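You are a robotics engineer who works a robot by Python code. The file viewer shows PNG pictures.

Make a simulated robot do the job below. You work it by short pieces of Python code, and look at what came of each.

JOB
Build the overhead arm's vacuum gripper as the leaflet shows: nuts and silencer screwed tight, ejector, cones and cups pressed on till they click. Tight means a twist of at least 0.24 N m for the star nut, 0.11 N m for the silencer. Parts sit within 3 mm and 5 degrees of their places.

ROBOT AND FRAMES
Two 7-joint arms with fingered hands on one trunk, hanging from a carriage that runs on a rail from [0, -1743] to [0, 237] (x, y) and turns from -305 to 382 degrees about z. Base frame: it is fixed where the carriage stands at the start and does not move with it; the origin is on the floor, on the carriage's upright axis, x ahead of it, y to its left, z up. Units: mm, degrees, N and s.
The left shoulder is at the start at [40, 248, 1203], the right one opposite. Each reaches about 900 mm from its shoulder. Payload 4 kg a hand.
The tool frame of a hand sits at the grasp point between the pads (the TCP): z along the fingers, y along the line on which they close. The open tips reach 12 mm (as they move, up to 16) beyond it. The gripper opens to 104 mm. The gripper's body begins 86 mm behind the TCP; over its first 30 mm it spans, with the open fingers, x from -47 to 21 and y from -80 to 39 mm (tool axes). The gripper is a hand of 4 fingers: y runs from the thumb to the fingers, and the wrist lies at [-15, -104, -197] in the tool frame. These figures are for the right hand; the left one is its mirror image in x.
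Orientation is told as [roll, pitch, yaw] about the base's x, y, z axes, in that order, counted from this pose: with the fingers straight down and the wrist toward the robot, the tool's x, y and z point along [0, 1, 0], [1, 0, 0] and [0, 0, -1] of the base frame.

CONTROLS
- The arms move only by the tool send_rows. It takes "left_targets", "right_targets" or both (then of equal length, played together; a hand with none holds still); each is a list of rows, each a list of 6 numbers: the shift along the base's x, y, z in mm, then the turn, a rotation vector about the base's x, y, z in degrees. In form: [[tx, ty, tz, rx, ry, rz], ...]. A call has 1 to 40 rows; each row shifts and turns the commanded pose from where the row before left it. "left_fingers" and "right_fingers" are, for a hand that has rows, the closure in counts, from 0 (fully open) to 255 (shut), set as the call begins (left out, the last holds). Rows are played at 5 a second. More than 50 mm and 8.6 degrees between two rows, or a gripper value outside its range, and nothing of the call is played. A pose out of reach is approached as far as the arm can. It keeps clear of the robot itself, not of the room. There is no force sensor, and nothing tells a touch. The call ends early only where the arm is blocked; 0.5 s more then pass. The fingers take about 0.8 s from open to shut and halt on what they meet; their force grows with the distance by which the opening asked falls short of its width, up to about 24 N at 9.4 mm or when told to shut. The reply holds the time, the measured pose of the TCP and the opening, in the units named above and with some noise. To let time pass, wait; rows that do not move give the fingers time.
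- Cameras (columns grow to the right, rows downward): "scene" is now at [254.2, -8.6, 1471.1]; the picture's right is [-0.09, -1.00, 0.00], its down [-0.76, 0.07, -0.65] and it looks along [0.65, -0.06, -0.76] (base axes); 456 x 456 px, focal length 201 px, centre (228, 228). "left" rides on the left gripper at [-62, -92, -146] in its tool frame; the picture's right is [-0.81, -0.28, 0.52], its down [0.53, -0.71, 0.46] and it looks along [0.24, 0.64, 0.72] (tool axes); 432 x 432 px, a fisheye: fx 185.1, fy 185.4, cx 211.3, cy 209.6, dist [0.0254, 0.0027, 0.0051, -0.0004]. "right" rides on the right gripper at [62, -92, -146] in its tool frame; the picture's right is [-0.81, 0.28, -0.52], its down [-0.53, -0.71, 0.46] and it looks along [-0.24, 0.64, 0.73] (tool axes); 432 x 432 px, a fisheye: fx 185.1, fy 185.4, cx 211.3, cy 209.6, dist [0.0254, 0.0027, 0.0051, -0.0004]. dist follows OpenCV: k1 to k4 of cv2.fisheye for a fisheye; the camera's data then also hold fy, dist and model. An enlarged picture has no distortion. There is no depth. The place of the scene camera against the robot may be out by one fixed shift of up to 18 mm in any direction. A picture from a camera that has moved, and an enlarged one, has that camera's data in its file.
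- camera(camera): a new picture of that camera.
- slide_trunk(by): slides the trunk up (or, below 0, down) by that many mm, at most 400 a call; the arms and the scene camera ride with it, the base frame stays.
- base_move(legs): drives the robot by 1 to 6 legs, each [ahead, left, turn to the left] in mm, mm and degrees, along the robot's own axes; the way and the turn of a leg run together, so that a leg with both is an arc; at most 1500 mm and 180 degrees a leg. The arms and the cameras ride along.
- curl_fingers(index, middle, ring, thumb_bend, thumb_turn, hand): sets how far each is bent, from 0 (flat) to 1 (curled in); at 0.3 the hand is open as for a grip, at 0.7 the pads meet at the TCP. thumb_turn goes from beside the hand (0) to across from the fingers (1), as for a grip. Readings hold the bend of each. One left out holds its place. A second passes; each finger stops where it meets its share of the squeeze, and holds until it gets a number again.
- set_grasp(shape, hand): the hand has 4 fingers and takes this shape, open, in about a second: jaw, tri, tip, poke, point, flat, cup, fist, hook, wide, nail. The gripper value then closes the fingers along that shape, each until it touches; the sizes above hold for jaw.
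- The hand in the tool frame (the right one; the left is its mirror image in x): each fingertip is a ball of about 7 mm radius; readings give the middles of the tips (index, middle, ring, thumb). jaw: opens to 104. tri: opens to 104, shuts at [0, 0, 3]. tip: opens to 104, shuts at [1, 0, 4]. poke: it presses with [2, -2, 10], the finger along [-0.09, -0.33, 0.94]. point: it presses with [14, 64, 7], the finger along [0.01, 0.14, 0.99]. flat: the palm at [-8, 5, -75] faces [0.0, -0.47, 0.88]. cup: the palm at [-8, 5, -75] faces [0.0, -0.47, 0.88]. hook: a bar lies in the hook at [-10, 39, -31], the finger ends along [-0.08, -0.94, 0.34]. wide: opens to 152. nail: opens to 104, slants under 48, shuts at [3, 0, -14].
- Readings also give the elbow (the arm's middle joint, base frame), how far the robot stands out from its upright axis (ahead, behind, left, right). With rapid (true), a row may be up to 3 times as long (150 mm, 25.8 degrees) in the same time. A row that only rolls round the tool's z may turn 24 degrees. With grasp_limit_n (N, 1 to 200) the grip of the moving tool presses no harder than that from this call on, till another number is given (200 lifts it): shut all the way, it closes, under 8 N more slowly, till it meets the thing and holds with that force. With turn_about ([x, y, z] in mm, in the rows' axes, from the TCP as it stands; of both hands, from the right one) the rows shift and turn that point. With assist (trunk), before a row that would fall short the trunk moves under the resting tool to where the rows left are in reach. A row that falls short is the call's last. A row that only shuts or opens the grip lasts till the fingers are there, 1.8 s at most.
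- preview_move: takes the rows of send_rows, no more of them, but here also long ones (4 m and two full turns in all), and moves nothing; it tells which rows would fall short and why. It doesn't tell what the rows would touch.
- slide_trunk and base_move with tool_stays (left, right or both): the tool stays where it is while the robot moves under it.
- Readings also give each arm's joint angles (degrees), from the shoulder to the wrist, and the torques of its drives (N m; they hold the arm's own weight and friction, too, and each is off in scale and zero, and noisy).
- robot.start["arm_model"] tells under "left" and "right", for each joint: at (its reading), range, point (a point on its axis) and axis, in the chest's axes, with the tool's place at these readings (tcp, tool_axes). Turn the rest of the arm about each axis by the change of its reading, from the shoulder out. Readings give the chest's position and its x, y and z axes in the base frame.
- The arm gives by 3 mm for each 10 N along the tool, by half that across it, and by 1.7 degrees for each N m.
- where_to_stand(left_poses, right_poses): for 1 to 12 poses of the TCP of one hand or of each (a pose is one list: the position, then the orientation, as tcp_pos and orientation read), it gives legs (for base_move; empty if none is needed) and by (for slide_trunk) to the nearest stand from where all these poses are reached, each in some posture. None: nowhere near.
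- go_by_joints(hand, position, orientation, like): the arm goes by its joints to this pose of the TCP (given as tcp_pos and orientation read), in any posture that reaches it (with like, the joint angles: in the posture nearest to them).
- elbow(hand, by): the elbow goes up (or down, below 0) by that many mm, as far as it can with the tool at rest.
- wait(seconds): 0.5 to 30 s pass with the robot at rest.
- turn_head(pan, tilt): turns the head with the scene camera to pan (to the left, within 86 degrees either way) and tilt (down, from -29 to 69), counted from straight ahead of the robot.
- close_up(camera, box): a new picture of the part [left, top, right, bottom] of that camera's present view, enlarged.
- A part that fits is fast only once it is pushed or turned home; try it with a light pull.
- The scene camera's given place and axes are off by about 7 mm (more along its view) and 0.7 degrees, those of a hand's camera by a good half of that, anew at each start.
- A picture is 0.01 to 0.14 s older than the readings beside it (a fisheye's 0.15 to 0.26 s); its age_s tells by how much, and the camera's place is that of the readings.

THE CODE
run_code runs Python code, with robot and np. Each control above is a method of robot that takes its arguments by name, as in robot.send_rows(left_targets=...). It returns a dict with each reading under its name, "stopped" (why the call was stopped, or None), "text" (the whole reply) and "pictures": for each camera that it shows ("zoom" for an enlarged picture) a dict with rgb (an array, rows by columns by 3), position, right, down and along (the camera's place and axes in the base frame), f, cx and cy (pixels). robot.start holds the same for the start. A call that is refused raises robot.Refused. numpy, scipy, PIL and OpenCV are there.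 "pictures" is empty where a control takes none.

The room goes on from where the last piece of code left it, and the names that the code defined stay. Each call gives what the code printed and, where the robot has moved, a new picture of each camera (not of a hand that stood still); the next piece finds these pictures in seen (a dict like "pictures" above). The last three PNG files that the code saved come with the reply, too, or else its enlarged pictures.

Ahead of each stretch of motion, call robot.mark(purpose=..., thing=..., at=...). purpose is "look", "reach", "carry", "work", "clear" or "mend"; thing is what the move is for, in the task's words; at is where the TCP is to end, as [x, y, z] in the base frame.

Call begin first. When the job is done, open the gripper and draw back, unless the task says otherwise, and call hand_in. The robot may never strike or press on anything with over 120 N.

Request:
begin()

```text
The code runs in /workdir/runs/start0.
t: 0.0
left_tcp_pos: [562.8, 105.2, 1184.1]
left_orientation: [-0.1, 0.0, 0.0]
left_grip_width: 103.5
left_shape: jaw
left_bend: [0.3, 0.3, 0.3, 0.3, 0.97]
left_fingertips: [[-5.9, 57.9, 3.5], [11.0, 59.3, 4.7], [27.9, 59.9, -0.6], [-0.3, -58.7, 1.9]]
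left_joint angles: [73.0, 20.8, -39.7, 102.4, 41.2, -115.2, 46.8]
left_joint torques: [19.73, 0.28, 5.4, 1.89, -0.52, 0.56, -0.04]
left_elbow: [343.9, 343.7, 1134.4]
right_tcp_pos: [426.6, -357.1, 1198.1]
right_orientation: [0.1, 0.0, 0.1]
right_grip_width: 103.7
right_shape: jaw
right_bend: [0.3, 0.3, 0.3, 0.3, 0.97]
right_fingertips: [[6.3, 58.5, 3.1], [-10.8, 58.8, 3.6], [-28.1, 59.4, -0.4], [0.4, -58.4, 2.0]]
right_joint angles: [21.2, 110.9, 4.8, 125.8, 100.2, -68.9, 37.6]
right_joint torques: [7.28, 10.06, 8.46, -4.87, -0.31, 0.58, 0.15]
right_elbow: [25.1, -551.5, 1323.9]
trunk travel left (down, up): [-325.0, 438.0]
robot x, y, heading: [3.9, 0.5, -0.1]
stands out: [638.0, 94.0, 421.0, 631.0]
chest position: [-0.2, 0.5, 1203.6]
chest axes: [[1.0, 0.0, 0.0], [0.0, 1.0, 0.0], [0.0, 0.0, 1.0]]
head pan, tilt: [-5.2, 49.4]
at 0 s; pictures: scene, right, left
```

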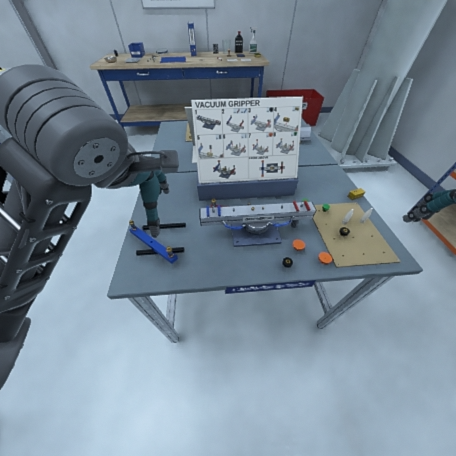

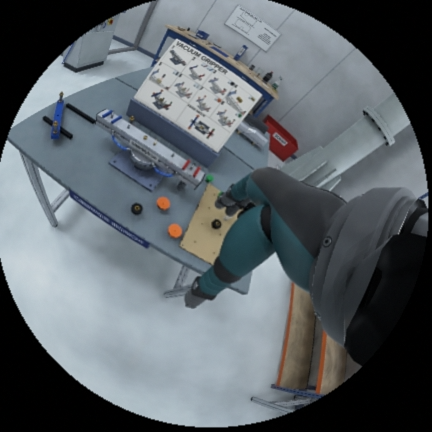

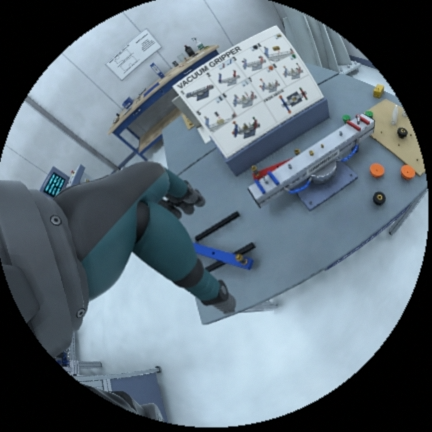

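```python
from PIL import Image
import json
def save(p,name,scale=1):
    im=Image.fromarray(np.asarray(p['rgb']).astype('uint8'))
    if scale!=1: im=im.resize((int(im.width*scale),int(im.height*scale)),Image.LANCZOS)
    im.save(name)
def zoom(cam,box,name=None,scale=1):
    r=robot.close_up(camera=cam,box=box)
    p=r['pictures']['zoom']
    if name: save(p,name,scale)
    return p
p=zoom('scene',[185,90,310,190],'a.png')
print(p['rgb'].shape,{k:v for k,v in p.items() if k!='rgb'})
p=zoom('scene',[190,170,340,280],'b.png')
p=zoom('scene',[280,170,410,280],'c.png')
print(robot.start.keys())
print(robot.start['arm_model'])
```

```text
(456, 456, 3) {'position': array([ 254.2,   -8.6, 1471.1]), 'right': array([-0.091 , -0.9959,  0.    ]), 'down': array([-0.7556,  0.069 , -0.6513]), 'along': array([ 0.6486, -0.0593, -0.7588]), 'f': 732.9, 'cx': 156.9, 'cy': 549.0, 'age_s': 0.083}
dict_keys(['stopped', 'text', 't', 'left_tcp_pos', 'left_orientation', 'left_grip_width', 'left_shape', 'left_bend', 'left_fingertips', 'left_joint angles', 'left_joint torques', 'left_elbow', 'right_tcp_pos', 'right_orientation', 'right_grip_width', 'right_shape', 'right_bend', 'right_fingertips', 'right_joint angles', 'right_joint torques', 'right_elbow', 'trunk travel left (down, up)', 'robot x, y, heading', 'stands out', 'chest position', 'chest axes', 'head pan, tilt', 'pictures', 'arm_model'])
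{'left': {'at': [73.02, 20.79, -39.7, 102.42, 41.23, -115.17, 46.78], 'range': [[-66.0, 170.0], [-23.0, 147.0], [-147.0, 147.0], [2.0, 144.0], [-164.0, 164.0], [-115.0, 115.0], [-172.0, 172.0]], 'point': [[40.0, 176.5, 0.0], [40.0, 248.3, 0.0], [127.0, 282.8, -26.6], [343.7, 345.1, -68.0], [400.4, 277.6, 8.4], [457.5, 120.0, 178.7], [490.6, 120.0, 134.8]], 'axis': [[0.0, -1.0, 0.0], [0.2921, 0.0, 0.9564], [-0.8941, -0.355, 0.2731], [0.0746, -0.7193, -0.6907], [-0.239, 0.6595, -0.7127], [-0.582, -0.6848, -0.4385], [-0.6018, 0.0, 0.7986]], 'slides': [False, False, False, False, False, False, False], 'tcp': [561.9, 105.0, -18.5], 'tool_axes': [[0.0001, 1.0, 0.0], [1.0, -0.0001, 0.0], [0.0, 0.0, -1.0]]}, 'right': {'at': [21.2, 110.86, 4.8, 125.77, 100.16, -68.95, 37.64], 'range': [[-66.0, 170.0], [-23.0, 147.0], [-147.0, 147.0], [2.0, 144.0], [-164.0, 164.0], [-115.0, 115.0], [-172.0, 172.0]], 'point': [[40.0, -176.5, 0.0], [40.0, -248.3, 0.0], [27.5, -339.2, 32.3], [25.9, -550.6, 121.1], [129.6, -509.2, 154.9], [322.3, -372.8, 192.5], [355.3, -372.8, 148.6]], 'axis': [[0.0, -1.0, 0.0], [-0.9323, 0.0, -0.3617], [-0.1288, -0.9344, 0.332], [-0.4148, 0.3549, 0.8378], [0.8061, 0.5704, 0.1575], [0.4885, -0.7917, 0.3668], [0.6012, 0.0008, -0.7991]], 'slides': [False, False, False, False, False, False, False], 'tcp': [426.5, -357.7, -4.8], 'tool_axes': [[-0.0006, 1.0, 0.0005], [1.0, 0.0006, -0.0008], [-0.0008, 0.0005, -1.0]]}}
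at 0 s; pictures: a.png, b.png, c.png
```

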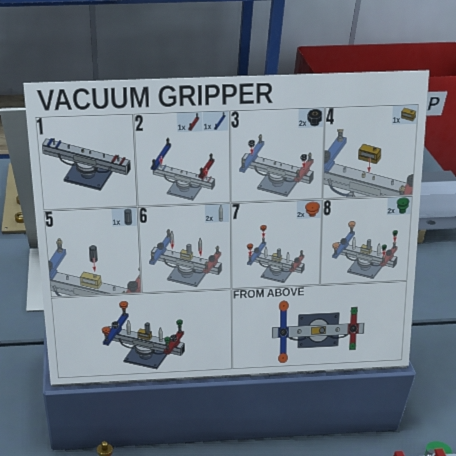

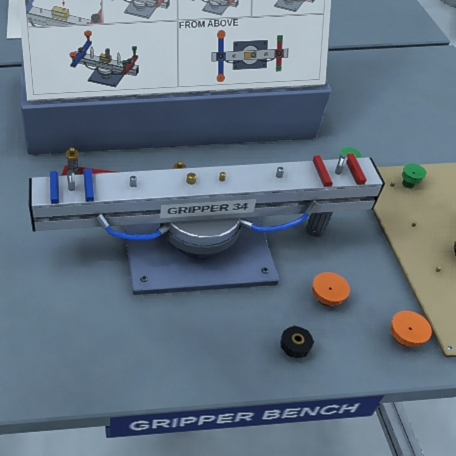

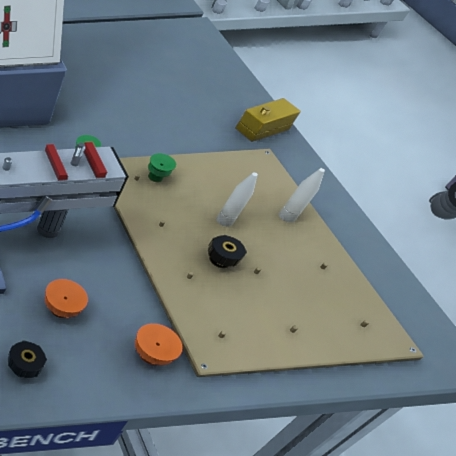

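```python
def tile(ps,name,cols=2,scale=1):
    ims=[np.asarray(p['rgb']).astype('uint8') if isinstance(p,dict) else p for p in ps]
    h,w=ims[0].shape[:2]
    rows=(len(ims)+cols-1)//cols
    out=np.zeros((rows*h,cols*w,3),'uint8')
    for i,im in enumerate(ims):
        out[(i//cols)*h:(i//cols)*h+im.shape[0],(i%cols)*w:(i%cols)*w+im.shape[1]]=im
    im=Image.fromarray(out)
    if scale!=1: im=im.resize((int(im.width*scale),int(im.height*scale)),Image.LANCZOS)
    im.save(name)
p=zoom('scene',[192,108,252,158],'a.png',2)
p=zoom('scene',[245,108,305,158],'b.png',2)
p=zoom('scene',[205,140,295,190],'c.png',2)
```

```text
at 0 s; pictures: a.png, b.png, c.png
```

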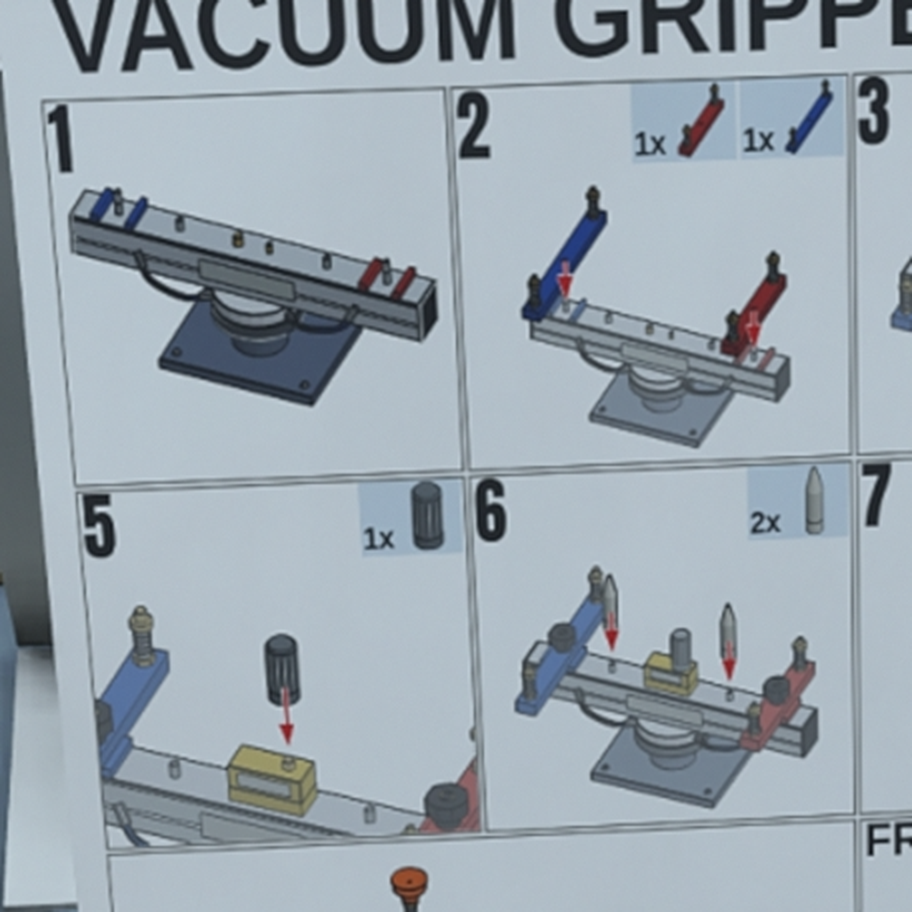

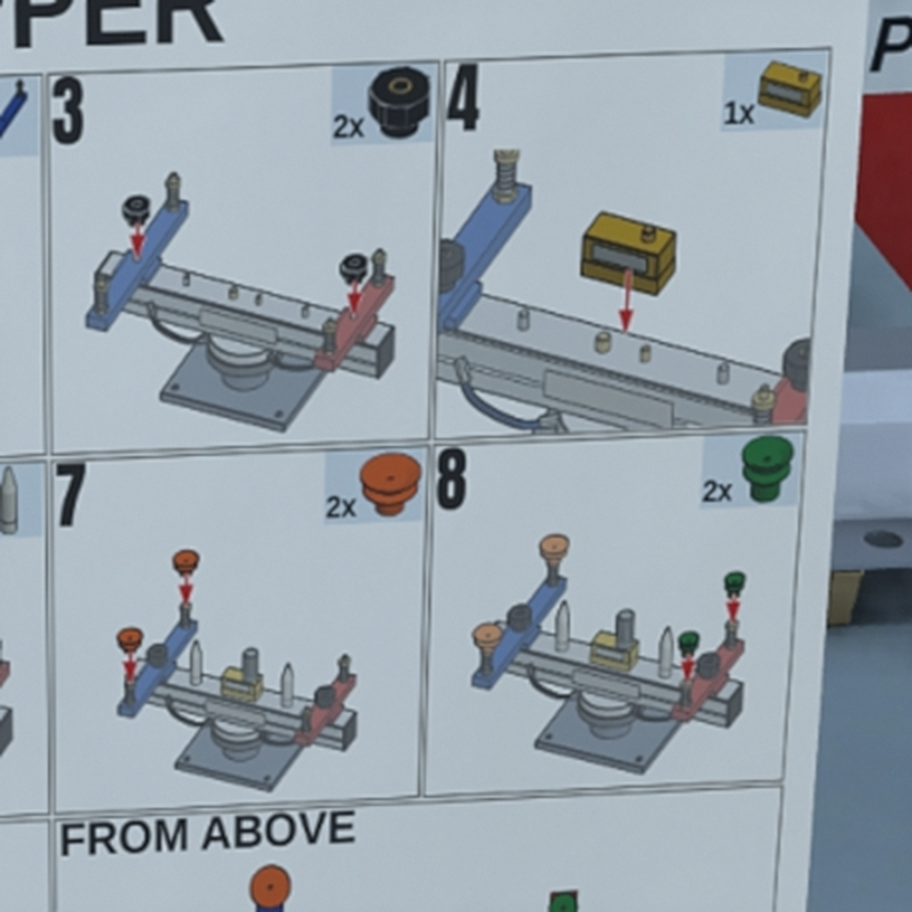

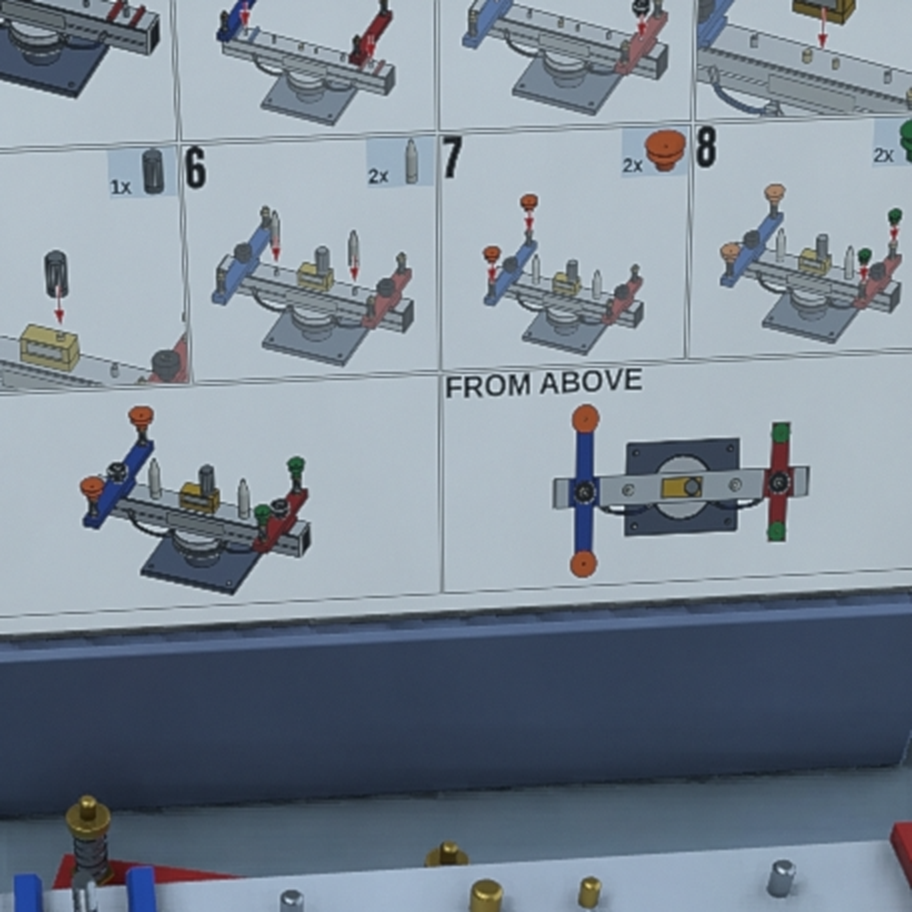

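```python
a=zoom('scene',[120,205,196,281])
b=zoom('scene',[190,180,266,256])
c=zoom('scene',[255,180,331,256])
d=zoom('scene',[310,175,386,251])
tile([a,b,c,d],'a.png',2,1.5)
a=zoom('left',[235,135,325,225])
b=zoom('left',[310,100,400,190])
c=zoom('left',[185,200,275,290])
d=zoom('left',[355,75,431,151])
tile([a,b,c,d],'b.png',2,1.5)
a=zoom('right',[25,80,105,160])
b=zoom('right',[90,95,170,175])
c=zoom('right',[150,135,230,215])
d=zoom('right',[120,175,200,255])
tile([a,b,c,d],'c.png',2,1.5)
```

```text
at 0 s; pictures: a.png, b.png, c.png
```

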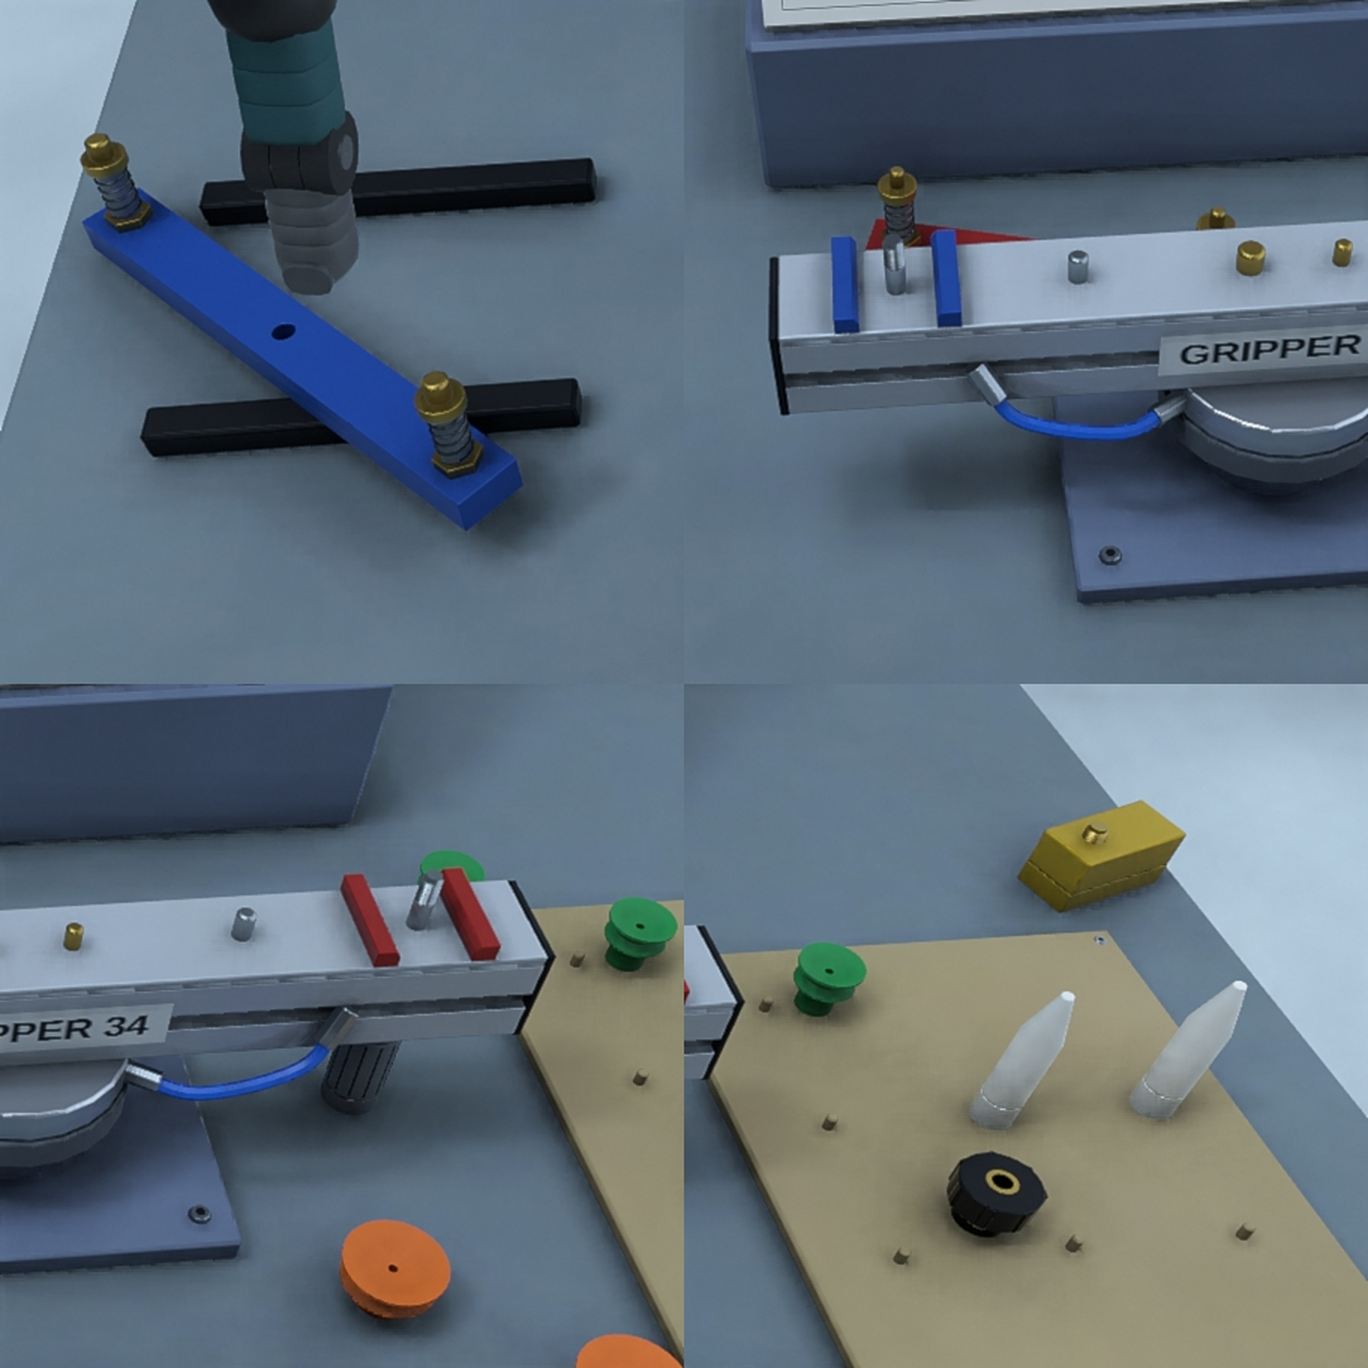

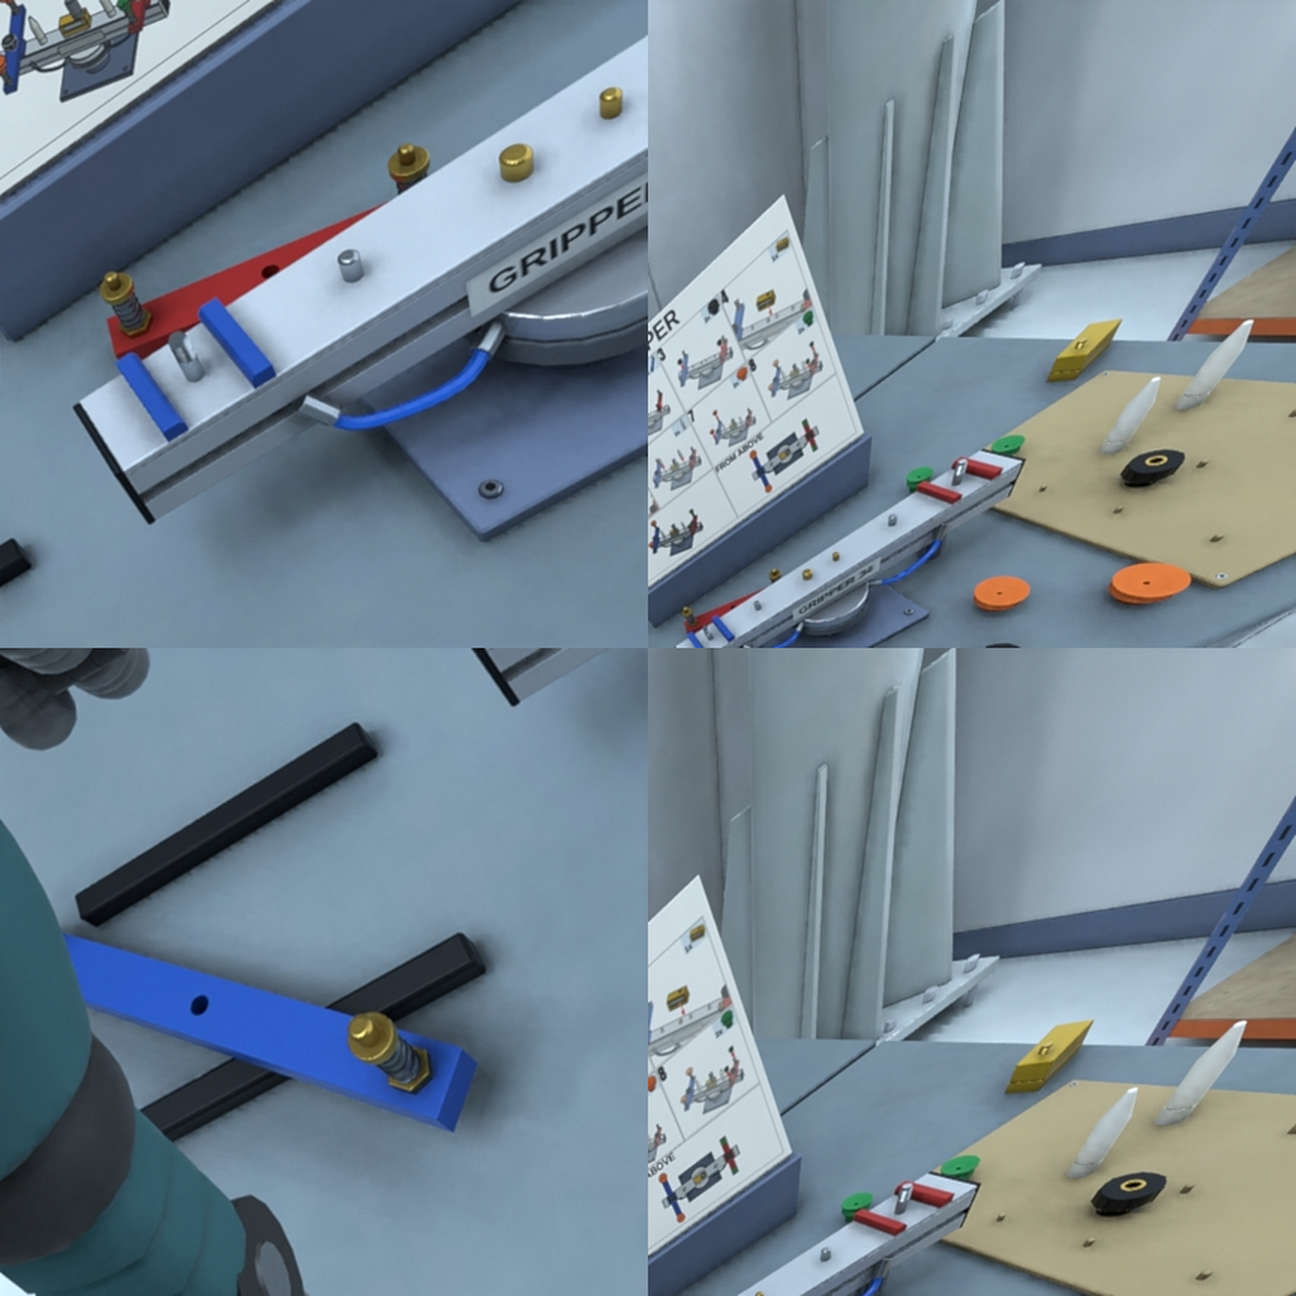

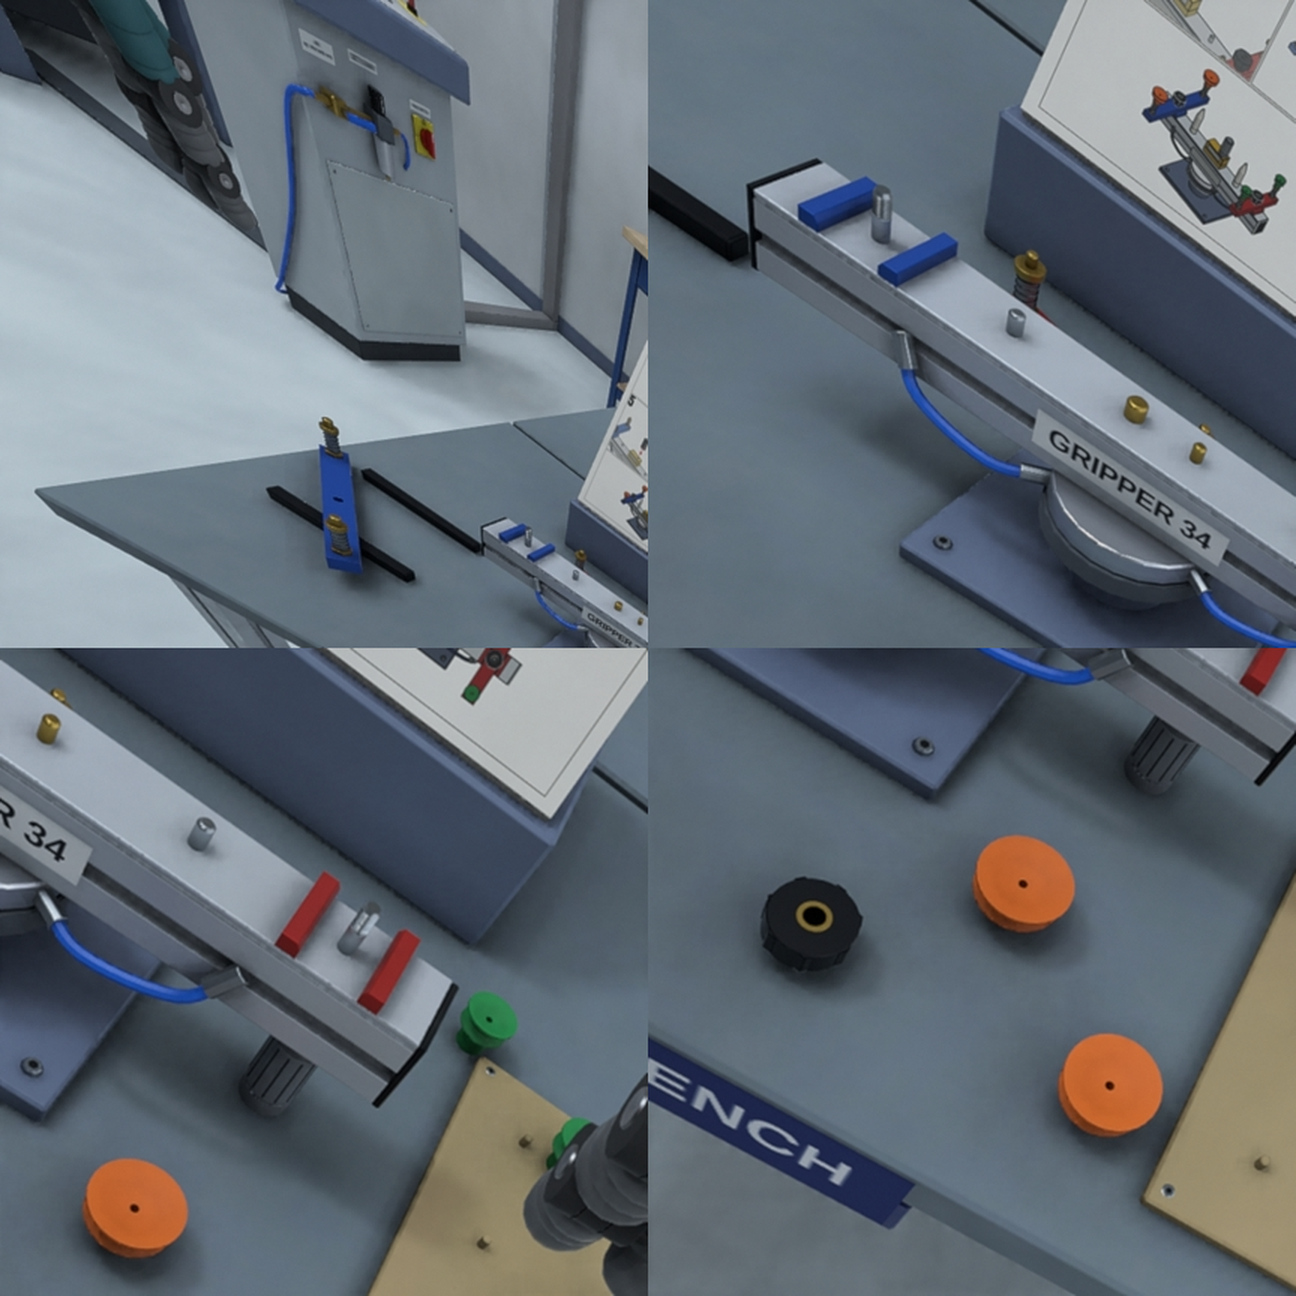

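```python
import cv2
from scipy.spatial.transform import Rotation as Rot
from scipy.optimize import least_squares
np.set_printoptions(precision=1,suppress=True,linewidth=160)
def camR(p): return np.array([p['right'],p['down'],p['along']],float).T
def ray_cam(p,u,v):
    if p.get('model')=='fisheye' or ('dist' in p and p['dist'] is not None and 'fy' in p):
        K=np.array([[p['f'],0,p['cx']],[0,p.get('fy',p['f']),p['cy']],[0,0,1]])
        x=(u-p['cx'])/p['f']; y=(v-p['cy'])/p.get('fy',p['f'])
        td=np.hypot(x,y); th=td; k=p['dist']
        for _ in range(20): th=td/(1+k[0]*th**2+k[1]*th**4+k[2]*th**6+k[3]*th**8)
        return np.array([np.sin(th)*x/max(td,1e-9),np.sin(th)*y/max(td,1e-9),np.cos(th)])
    d=np.array([(u-p['cx'])/p['f'],(v-p['cy'])/p['f'],1.]); return d/np.linalg.norm(d)
print({k:v for k,v in robot.start['pictures']['left'].items() if k!='rgb'})
S={}
S['sa']=zoom('scene',[120,205,196,281]);S['sb']=zoom('scene',[190,180,266,256]);S['sc']=zoom('scene',[255,180,331,256]);S['sd']=zoom('scene',[310,175,386,251])
S['se']=zoom('scene',[270,220,346,296])
S['la']=zoom('left',[235,135,325,225]);S['lb']=zoom('left',[310,100,400,190]);S['lc']=zoom('left',[185,200,275,290]);S['ld']=zoom('left',[355,75,431,151])
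S['ra']=zoom('right',[25,80,105,160]);S['rb']=zoom('right',[90,95,170,175]);S['rc']=zoom('right',[150,135,230,215]);S['rd']=zoom('right',[120,175,200,255])
for k in ['la','lb','ra']: print({kk:v for kk,v in S[k].items() if kk!='rgb'})
save(S['se'],'a.png',1.5)
```

```text
{'position': array([ 468.5,   41. , 1331.2]), 'right': array([-0.3, -0.8, -0.5]), 'down': array([-0.7,  0.5, -0.5]), 'along': array([ 0.6,  0.2, -0.7]), 'f': 185.1, 'cx': 211.3, 'cy': 209.6, 'fy': 185.4, 'dist': array([ 0.,  0.,  0., -0.]), 'model': 'fisheye', 'age_s': 0.198}
{'position': array([ 468.5,   41. , 1331.2]), 'right': array([-0.3, -0.8, -0.5]), 'down': array([-0.7,  0.5, -0.5]), 'along': array([ 0.6,  0.2, -0.7]), 'f': 707.6, 'cx': -91.2, 'cy': 353.6, 'age_s': 0.198}
{'position': array([ 468.5,   41. , 1331.2]), 'right': array([-0.3, -0.8, -0.5]), 'down': array([-0.7,  0.5, -0.5]), 'along': array([ 0.6,  0.2, -0.7]), 'f': 213.0, 'cx': -25.0, 'cy': 456.7, 'age_s': 0.198}
{'position': array([ 335.9, -295.8, 1344.7]), 'right': array([ 0.3, -0.8,  0.5]), 'down': array([-0.7, -0.5, -0.5]), 'along': array([ 0.6, -0.2, -0.7]), 'f': 234.9, 'cx': 503.7, 'cy': 503.7, 'age_s': 0.183}
at 0 s; pictures: a.png
```

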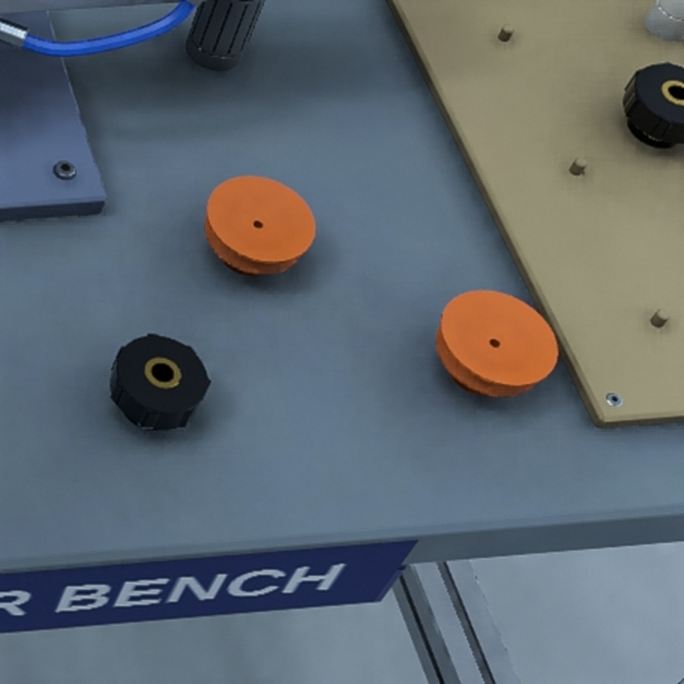

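```python
OBS=[]  # (name, pic, camkey, u, v)
def add(pic,cam,pts,off=(0,0),sc=1.5):
    for n,(u,v) in pts.items(): OBS.append((n,pic,cam,(u-off[0])/sc,(v-off[1])/sc))
add(S['sb'],'scene',dict(studB=(893,241),pinL=(1078,257),bigN=(1251,250),smallN=(1343,246),scrL=(1110,553),redP1=(896,172),redP2=(1217,212)),(684,0))
add(S['sc'],'scene',dict(smallN=(74,929),pinR=(246,914),studR=(432,880),scrR=(200,1213),or1=(393,1268),gr2=(640,926)),(0,684))
add(S['sd'],'scene',dict(gr2=(829,971),nut2=(1002,1181),cone1=(1068,996),cone2=(1240,986),ejN=(1094,829),bscrFR=(1100,940)),(684,684))
add(S['sa'],'scene',dict(blueH=(283,331),blueP1=(435,381),blueP2=(97,141)))
add(S['se'],'scene',dict(nut1=(162,372),or1=(258,224),or2=(494,343),scrR=(65,169),bscrNL=(614,399)))
add(S['la'],'left',dict(studB=(179,339),pinL=(349,257),bigN=(515,154),smallN=(611,95),scrL=(490,488),redP1=(112,278),redP2=(406,150),redH=(270,271)))
add(S['lc'],'left',dict(blueH=(200,1005),blueP1=(366,1024)),(0,648))
add(S['lb'],'left',dict(or1=(1000,593),or2=(1146,582),nut2=(1157,461),cone1=(1157,379),cone2=(1247,322),ejN=(1081,340),bscrNL=(1222,576),scrR=(908,611),pinR=(893,517),studR=(963,461),gr2=(1009,442),gr1=(920,473)),(648,0))
add(S['rb'],'right',dict(studB=(881,191),pinL=(1016,315),bigN=(1137,403),smallN=(1199,447),scrL=(943,541),redP1=(1032,255)),(648,0))
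add(S['rc'],'right',dict(smallN=(50,721),pinR=(205,824),studR=(371,908),gr1=(489,1020),or1=(134,1208),scrR=(32,1066),bscrFL=(490,1071)),(0,648))
add(S['rd'],'right',dict(nut1=(814,916),or1=(1023,884),or2=(1109,1085),scrR=(924,745),bscrNL=(1168,1190)),(648,648))
add(S['ra'],'right',dict(blueH=(337,499),blueP1=(335,520),blueP2=(326,421)))
def tri(rays):
    A=np.zeros((3,3));b=np.zeros(3)
    for o,d in rays:
        M=np.eye(3)-np.outer(d,d);A+=M;b+=M@o
    return np.linalg.solve(A,b)
def ray(p,u,v): return np.array(p['position'],float),camR(p)@ray_cam(p,u,v)
names=sorted({o[0] for o in OBS if len({q[2] for q in OBS if q[0]==o[0]})>1})
P0={n:tri([ray(o[1],o[3],o[4]) for o in OBS if o[0]==n]) for n in names}
cams=['scene','left','right']
def res(x):
    r=[]
    C={c:x[6*i:6*i+6] for i,c in enumerate(cams)}
    P={n:x[18+3*i:21+3*i] for i,n in enumerate(names)}
    for n,p,c,u,v in OBS:
        if n not in P: continue
        R=camR(p); pos=p['position']+R@C[c][:3]; R2=R@Rot.from_rotvec(np.radians(C[c][3:])).as_matrix()
        q=R2.T@(P[n]-pos)
        r+= [(p['f']*q[0]/q[2]+p['cx']-u)/1.0,(p['f']*q[1]/q[2]+p['cy']-v)/1.0]
    r+=list(C['scene'][:3]/10)+list(C['scene'][3:]/0.5)
    for c in cams[1:]: r+=list(C[c][:3]/2.5)+list(C[c][3:]/0.3)
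    return np.array(r)
x0=np.r_[np.zeros(18),np.concatenate([P0[n] for n in names])]
sol=least_squares(res,x0)
print(np.round(sol.x[:18].reshape(3,6),2).tolist(), np.sqrt(np.mean(sol.fun**2)))
P={n:sol.x[18+3*i:21+3*i] for i,n in enumerate(names)}
for n in names: print(n,P[n],P0[n])
```

```text
[[-0.23, 1.4, 14.22, 0.16, -0.39, -0.15], [1.72, -1.93, 4.33, -0.04, -0.02, -0.19], [-0.3, 0.49, -5.87, 0.15, -0.29, 0.16]] 0.49031448780016873
bigN [ 762.9 -137.   976.7] [ 766.  -142.3  972.3]
blueH [724.8 233.9 874. ] [736.9 241.9 856.3]
blueP1 [656.4 153.4 925. ] [664.7 158.1 909.8]
blueP2 [806.2 313.6 906.8] [823.9 324.2 888. ]
bscrNL [ 583.2 -411.1  858.9] [ 579.2 -416.1  860. ]
cone1 [ 762.4 -516.1  935.4] [ 773.7 -546.5  917.3]
cone2 [ 763.8 -592.3  933.5] [ 776.1 -628.4  914.6]
ejN [ 914.2 -626.5  893.7] [ 938.2 -669.   869.8]
gr1 [ 885.3 -396.3  875. ] [ 888.3 -401.4  873.4]
gr2 [ 830.8 -459.4  890.7] [ 851.6 -491.8  867.1]
nut1 [ 601.8 -238.7  872.9] [ 596.6 -244.9  879.2]
nut2 [ 707.1 -483.9  885.1] [ 714.8 -511.4  865.1]
or1 [ 666.  -296.6  871.4] [ 662.8 -302.3  872.9]
or2 [ 603.9 -368.   871.8] [ 600.7 -373.4  872.4]
pinL [763.4 -69.9 978. ] [768.7 -74.1 971.6]
pinR [ 761.4 -239.8  979.5] [ 761.3 -245.7  978. ]
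redP1 [900.9  -1.5 906.6] [910.8  -4.3 897.1]
redP2 [ 857.3 -143.5  909.9] [ 877.2 -154.9  888.9]
scrL [708.6 -79.4 860.9] [712.1 -83.7 853. ]
scrR [ 707.1 -229.9  862.2] [ 706.4 -236.2  860.7]
smallN [ 762.2 -173.   976.5] [ 763.1 -179.   974.8]
studB [763.3   0.3 992.3] [771.2  -1.9 983.9]
studR [ 759.3 -309.1  994.3] [ 757.7 -314.9  995.2]
at 0 s; pictures: none, as the robot has not moved
```

```python
import time
rs=[robot.camera(camera='scene') for _ in range(12)]
print(rs[0].keys()); print(rs[0]['text'])
for k in ['left_tcp_pos','left_orientation','left_joint torques','left_joint angles','right_tcp_pos','robot x, y, heading','chest position','left_grip_width','left_fingertips']:
    if k in rs[0]:
        a=np.array([r[k] for r in rs],float); print(k,np.round(a.mean(0),2).tolist(),np.round(a.std(0),3).tolist())
print([r['pictures']['scene']['position'].tolist() for r in rs[:4]])
print([robot.camera(camera='left')['pictures']['left']['position'].tolist() for _ in range(4)])
print([m for m in dir(robot) if not m.startswith('_')])
```

```text
dict_keys(['stopped', 'text', 'taken', 'pictures'])
taken
[[254.2, -8.6, 1471.1], [254.2, -8.6, 1471.1], [254.2, -8.6, 1471.1], [254.2, -8.6, 1471.1]]
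[[468.5, 41.0, 1331.2], [468.5, 41.0, 1331.2], [468.5, 41.0, 1331.2], [468.5, 41.0, 1331.2]]
['Refused', 'start']
at 0 s; pictures: none, as the robot has not moved
```

```python
AM=robot.start['arm_model']
def rotax(a,t):
    a=np.asarray(a,float);a=a/np.linalg.norm(a);t=np.radians(t)
    K=np.array([[0,-a[2],a[1]],[a[2],0,-a[0]],[-a[1],a[0],0]])
    return np.eye(3)+np.sin(t)*K+(1-np.cos(t))*K@K
def fk(hand,q,full=False):
    m=AM[hand];R=np.eye(3);t=np.zeros(3);pts=[];axs=[]
    for i in range(7):
        p=np.array(m['point'][i]);a=np.array(m['axis'][i])
        pts.append(R@p+t);axs.append(R@a/np.linalg.norm(a))
        Ri=rotax(a,q[i]-m['at'][i]); ti=p-Ri@p
        t=R@ti+t;R=R@Ri
    pos=R@np.array(m['tcp'])+t; Rt=R@np.array(m['tool_axes']).T
    if full: return pos,Rt,np.array(pts),np.array(axs)
    return pos,Rt
R0=np.array([[0,1,0],[1,0,0],[0,0,-1.]]).T
def Rof(o): return Rot.from_euler('xyz',o,degrees=True).as_matrix()@R0
def Oof(R): return Rot.from_matrix(R@R0.T).as_euler('xyz',degrees=True)
def Rz(a): return rotax([0,0,1],a)
def ik(hand,pos,Rt,q0,iters=60,margin=3):
    rg=np.array(AM[hand]['range']);lo=rg[:,0]+margin;hi=rg[:,1]-margin
    q=np.clip(np.array(q0,float),lo,hi);mid=(lo+hi)/2;half=(hi-lo)/2
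    for it in range(iters):
        p,R,pts,axs=fk(hand,q,True)
        e=np.r_[(pos-p)/200,Rot.from_matrix(Rt@R.T).as_rotvec()]
        if np.linalg.norm(e)<1e-3 and it>8: return q,True
        J=np.vstack([np.cross(axs,p-pts).T/200,axs.T])
        u=(q-mid)/half
        g=-0.15*u**5*(it<iters-10)
        free=np.ones(7,bool)
        for _ in range(3):
            Jf=J*free
            Jp=Jf.T@np.linalg.inv(Jf@Jf.T+1e-3*np.eye(6))
            dq=Jp@e+(np.diag(free*1.)-Jp@Jf)@(g*free)
            n=np.abs(dq).max()
            if n>0.35:dq*=0.35/n
            qn=q+np.degrees(dq)
            bad=((qn<lo)&(q<=lo+1e-6)|(qn>hi)&(q>=hi-1e-6))&free
            if not bad.any():break
            free&=~bad
        q=np.clip(qn,lo,hi)
    return q,np.linalg.norm(e)<3e-3
def tochest(pos,Rt,stand):
    yb,hd,zc=stand
    A=Rz(hd).T
    return A@(np.array(pos,float)-np.array([0,yb,zc])),A@Rt
def yawrange(hand,pos,stand,y0,q0=None,step=10):
    q0=AM[hand]['at'] if q0 is None else q0
    q,ok=ik(hand,*tochest(pos,Rof([0,0,y0]),stand),q0,120)
    if not ok: return None
    out=[]
    for s in(-1,1):
        qq=q.copy();y=y0
        while abs(y-y0)<360:
            q2,ok=ik(hand,*tochest(pos,Rof([0,0,y+s*step]),stand),qq,30)
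            if not ok or np.abs(q2-qq).max()>45:break
            qq=q2;y+=s*step
        out.append(y)
    return out,q
t0=time.time()
for hd in (0,-30,-60,-90):
  for zc in (1100,1200,1300,1400):
    row=[]
    for dy in (-200,0,200):
        sh=Rz(hd)@np.array([40,248,0])
        stand=(0-sh[1]+dy,hd,zc)
        r=yawrange('left',[763,0,995],stand,-30)
        row.append(None if r is None else r[0])
    print(hd,zc,row)
print(time.time()-t0)
```

```text
0 1100 [None, [-50, 60], [-40, 30]]
0 1200 [None, [-50, 60], [-50, 30]]
0 1300 [None, [-40, 60], [-40, 30]]
0 1400 [None, [-30, 40], None]
-30 1100 [[-70, 120], [-110, 110], [-110, 90]]
-30 1200 [[-80, 130], [-120, 130], [-120, 90]]
-30 1300 [[-70, 130], [-110, 130], [-110, 90]]
-30 1400 [[-60, 110], [-100, 110], [-100, 80]]
-60 1100 [[-120, 160], [-130, 150], [-160, 70]]
-60 1200 [[-130, 180], [-150, 150], [-180, 120]]
-60 1300 [[-130, 180], [-200, 120], [-190, 120]]
-60 1400 [[-100, 40], [-390, 130], [-150, 120]]
-90 1100 [None, [-180, 150], [-170, 130]]
-90 1200 [None, None, [-170, 130]]
-90 1300 [None, [-390, 150], [-210, 110]]
-90 1400 [[-120, 140], [-390, 150], [-160, 130]]
14.980750799179077
at 0 s; pictures: none, as the robot has not moved
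```

```python
CAL={c:sol.x[6*i:6*i+6].copy() for i,c in enumerate(cams)}
def pose(p,c):
    R=camR(p); U,_,Vt=np.linalg.svd(R); R=U@Vt
    return np.array(p['position'],float)+R@CAL[c][:3], R@Rot.from_rotvec(np.radians(CAL[c][3:])).as_matrix()
def cray(p,c,u,v):
    o,R=pose(p,c); return o,R@ray_cam(p,u,v)
def onz(p,c,u,v,z):
    o,d=cray(p,c,u,v); return o+d*(z-o[2])/d[2]
def proj(p,c,X):
    o,R=pose(p,c); q=(np.atleast_2d(X)-o)@R
    if p.get('model')=='fisheye':
        r=np.hypot(q[:,0],q[:,1]);th=np.arctan2(r,q[:,2]);k=p['dist']
        td=th*(1+k[0]*th**2+k[1]*th**4+k[2]*th**6+k[3]*th**8)
        out=np.c_[p['f']*td*q[:,0]/r+p['cx'],p['fy']*td*q[:,1]/r+p['cy']]
    else: out=np.c_[p['f']*q[:,0]/q[:,2]+p['cx'],p['f']*q[:,1]/q[:,2]+p['cy']]
    return out[0] if np.ndim(X)==1 else out
def r_(k,u,v,off=(0,0),sc=1.5):
    c={'s':'scene','l':'left','r':'right'}[k[0]]
    return cray(S[k],c,(u-off[0])/sc,(v-off[1])/sc)
def z_(k,u,v,z,off=(0,0),sc=1.5):
    o,d=r_(k,u,v,off,sc);return o+d*(z-o[2])/d[2]
print('rail1 RF bot',tri([r_('sa',579,423),r_('lc',485,970,(0,648))]))
print('rail2 RF bot',tri([r_('sa',594,201),r_('lc',377,752,(0,648))]))
print('rail2 LF bot',tri([r_('sa',206,224),r_('lc',95,926,(0,648))]))
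print('plate FL bot',tri([r_('sb',1080,603,(684,0)),r_('la',484,541),r_('rb',901,556,(648,0))]))
print('plate FR bot',tri([r_('sc',238,1256,(0,684)),r_('rd',935,803,(648,648))]))
print('stand FL bot',tri([r_('sb',766,185,(684,0)),r_('la',8,340),r_('rb',985,235,(648,0))]))
print('stand FR bot',tri([r_('sc',353,822,(0,684)),r_('rc',473,944,(0,648))]))
print('stand FL top',tri([r_('sb',748,44,(684,0)),r_('rb',1001,112,(648,0))]))
print('beam FL top',tri([r_('sb',779,336,(684,0)),r_('la',129,472),r_('rb',755,193,(648,0))]))
print('beam BL top',tri([r_('sb',779,257,(684,0)),r_('la',80,404),r_('rb',822,163,(648,0))]))
print('beam FL bot',tri([r_('sb',790,413,(684,0)),r_('la',156,519),r_('rb',757,267,(648,0))]))
print('guide1 front top-left',tri([r_('sb',834,320,(684,0)),r_('la',166,431),r_('rb',799,207,(648,0))]))
print('stud base',tri([r_('sb',896,288,(684,0)),r_('la',192,373),r_('rb',882,236,(648,0))]))
print('blue near corner top',tri([r_('sa',457,506),r_('lc',440,1120,(0,648))]),tri([r_('sa',516,460),r_('lc',460,1046,(0,648))]))
print('blue near corner bot',tri([r_('sa',468,530),r_('lc',455,1132,(0,648))]),tri([r_('sa',522,484),r_('lc',476,1064,(0,648))]))
print('sil base',tri([r_('sc',348,1095,(0,684)),r_('rc',266,1093,(0,648))]))
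for zt in (850,):
  print('rail1 L',z_('sa',147,456,zt),'rail2 L',z_('sa',206,224,zt))
  print('blue far corners',z_('sa',84,221,zt+12),z_('sa',141,190,zt+12),z_('sa',93,245,zt))
sp=robot.start['pictures']['scene']
for n,(u,v) in dict(tableFL=(108,295),tableFR=(421,269)).items(): print(n,onz(sp,'scene',u,v,850))
print('leaflet top',tri([cray(sp,'scene',191.5,99.5),cray(robot.start['pictures']['left'],'left',173,88),cray(robot.start['pictures']['right'],'right',176,38)]))
```

```text
rail1 RF bot [687.2 117.6 848. ]
rail2 RF bot [818.5 119.4 835. ]
rail2 LF bot [811.3 289.6 844.8]
plate FL bot [694.7 -65.9 847.2]
plate FR bot [ 696.  -246.5  845.5]
stand FL bot [967.4  65.7 846. ]
stand FR bot [ 957.1 -374.   852.3]
stand FL top [965.4  64.5 934.2]
beam FL top [742.1  44.9 965.5]
beam BL top [786.6  46.2 965.6]
beam FL bot [741.9  46.  924.2]
guide1 front top-left [742.4  23.9 973.5]
stud base [766.1   1.  966.2]
blue near corner top [627.3 151.6 887.1] [652.2 134.6 876.9]
blue near corner bot [626.  151.3 872.1] [646.  133.4 869.7]
sil base [ 779.5 -318.7  847. ]
rail1 L [685.  287.3 850. ] rail2 L [806.6 287.1 850. ]
blue far corners [802.3 334.5 862. ] [818.5 313.6 862. ] [798.7 334.2 850. ]
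tableFL [544.6 344.6 850. ]
tableFR [ 546.2 -688.5  850. ]
leaflet top [1120.4   56.4 1203.4]
at 0 s; pictures: none, as the robot has not moved
```

```python
def margin(hand,q):
    rg=np.array(AM[hand]['range']);return np.minimum(q-rg[:,0],rg[:,1]-q)
def chain(hand,poses,stand,q0,n=4):
    out=[];q=np.array(q0,float);prev=None
    for ps in poses:
        ps=np.array(ps,float)
        seq=[ps] if prev is None else [prev+(ps-prev)*k/n for k in range(1,n+1)]
        okk=True
        for s in seq:
            q,ok=ik(hand,*tochest(s[:3],Rof(s[3:]),stand),q,80 if prev is None else 30);okk&=ok
        out.append((okk,q.copy()));prev=ps
    return out
poses=[[563,105,1184,0,0,0],[731,233,864,0,0,-43],[763,0,1060,0,0,-90],[763,0,985,0,0,-90],[879,-72,1060,0,0,-17],[879,-72,860,0,0,-17],[760,-309,1060,0,0,-90],[760,-309,985,0,0,-90]]
for st in [(-100,-35,1203),(-120,-45,1203),(-170,-45,1203),(-80,-55,1203),(-150,-55,1203)]:
    o=chain('left',poses,st,AM['left']['at'])
    print(st)
    for ps,(ok,q) in zip(poses,o): print('  ',ps,ok,np.round(q),round(margin('left',q).min()))
print(robot.where_to_stand(left_poses=poses[1:])['text'])
```

```text
(-100, -35, 1203)
   [563, 105, 1184, 0, 0, 0] True [ 70. 116. -41. 131.  87. -86.  55.] 13
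   [731, 233, 864, 0, 0, -43] True [  75.   99. -101.   79.  128.  -36.  -50.] 36
   [763, 0, 1060, 0, 0, -90] True [ 83.  70. -70.  64. 114. -83. -61.] 32
   [763, 0, 985, 0, 0, -90] True [ 68.  69. -61.  65. 113. -77. -65.] 38
   [879, -72, 1060, 0, 0, -17] True [ 83.  54. -68.  58.  64. -68.  22.] 47
   [879, -72, 860, 0, 0, -17] True [ 64.  50. -68.  52.  61. -47.  24.] 50
   [760, -309, 1060, 0, 0, -90] True [ 86.  24. -58.  32.  91. -78. -51.] 30
   [760, -309, 985, 0, 0, -90] True [ 78.  24. -55.  34.  88. -73. -53.] 32
(-120, -45, 1203)
   [563, 105, 1184, 0, 0, 0] True [ 86. 134. -53. 133.  89. -87.  46.] 11
   [731, 233, 864, 0, 0, -43] True [ 107.  120. -118.   79.  113.  -48.  -50.] 27
   [763, 0, 1060, 0, 0, -90] True [ 97.  90. -88.  72. 120. -81. -63.] 34
   [763, 0, 985, 0, 0, -90] True [ 80.  91. -83.  73. 126. -71. -69.] 38
   [879, -72, 1060, 0, 0, -17] True [ 83.  76. -72.  72.  70. -66.  24.] 49
   [879, -72, 860, 0, 0, -17] True [ 60.  72. -74.  66.  68. -42.  31.] 64
   [760, -309, 1060, 0, 0, -90] True [ 79.  51. -60.  59.  97. -76. -41.] 39
   [760, -309, 985, 0, 0, -90] True [ 70.  51. -57.  60.  95. -70. -44.] 45
(-170, -45, 1203)
   [563, 105, 1184, 0, 0, 0] True [ 90. 139. -56. 130.  90. -86.  36.] 8
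   [731, 233, 864, 0, 0, -43] True [ 115.  121. -118.   70.  111.  -56.  -57.] 26
   [763, 0, 1060, 0, 0, -90] True [101.  93. -91.  70. 120. -85. -68.] 30
   [763, 0, 985, 0, 0, -90] True [ 84.  94. -88.  70. 127. -75. -75.] 37
   [879, -72, 1060, 0, 0, -17] True [ 83.  82. -73.  72.  74. -64.  20.] 51
   [879, -72, 860, 0, 0, -17] True [ 60.  78. -76.  67.  74. -38.  26.] 65
   [760, -309, 1060, 0, 0, -90] True [ 77.  59. -59.  66. 100. -77. -42.] 38
   [760, -309, 985, 0, 0, -90] True [ 67.  59. -56.  66.  99. -70. -45.] 45
(-80, -55, 1203)
   [563, 105, 1184, 0, 0, 0] True [ 97. 141. -55. 137.  87. -97.  46.] 6
   [731, 233, 864, 0, 0, -43] False [ 104.  134. -112.   84.  109.  -49.  -47.] 13
   [763, 0, 1060, 0, 0, -90] True [ 99. 104. -88.  80. 118. -81. -59.] 34
   [763, 0, 985, 0, 0, -90] True [ 92. 105. -94.  80. 124. -70. -66.] 40
   [879, -72, 1060, 0, 0, -17] True [ 81.  90. -73.  78.  71. -65.  29.] 50
   [879, -72, 860, 0, 0, -17] True [ 59.  85. -80.  73.  69. -38.  41.] 62
   [760, -309, 1060, 0, 0, -90] True [ 77.  64. -60.  67.  99. -74. -36.] 41
   [760, -309, 985, 0, 0, -90] True [ 66.  64. -56.  67.  98. -67. -39.] 48
(-150, -55, 1203)
   [563, 105, 1184, 0, 0, 0] True [ 111.  144.  -58.  132.   83. -104.   32.] 3
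   [731, 233, 864, 0, 0, -43] False [147. 142. -97.  72.  71. -84. -58.] 5
   [763, 0, 1060, 0, 0, -90] True [109. 108. -92.  75. 114. -89. -65.] 26
   [763, 0, 985, 0, 0, -90] True [ 99. 110. -98.  76. 122. -77. -73.] 37
   [879, -72, 1060, 0, 0, -17] True [ 84.  98. -76.  79.  76. -63.  22.] 49
   [879, -72, 860, 0, 0, -17] True [ 61.  92. -86.  74.  78. -32.  32.] 55
   [760, -309, 1060, 0, 0, -90] True [ 75.  76. -62.  75. 106. -72. -39.] 43
   [760, -309, 985, 0, 0, -90] True [ 62.  76. -58.  75. 107. -64. -43.] 51
legs: [[0.0, 0.0, -90.0]]
by: 0.0
at 0 s; pictures: scene
```

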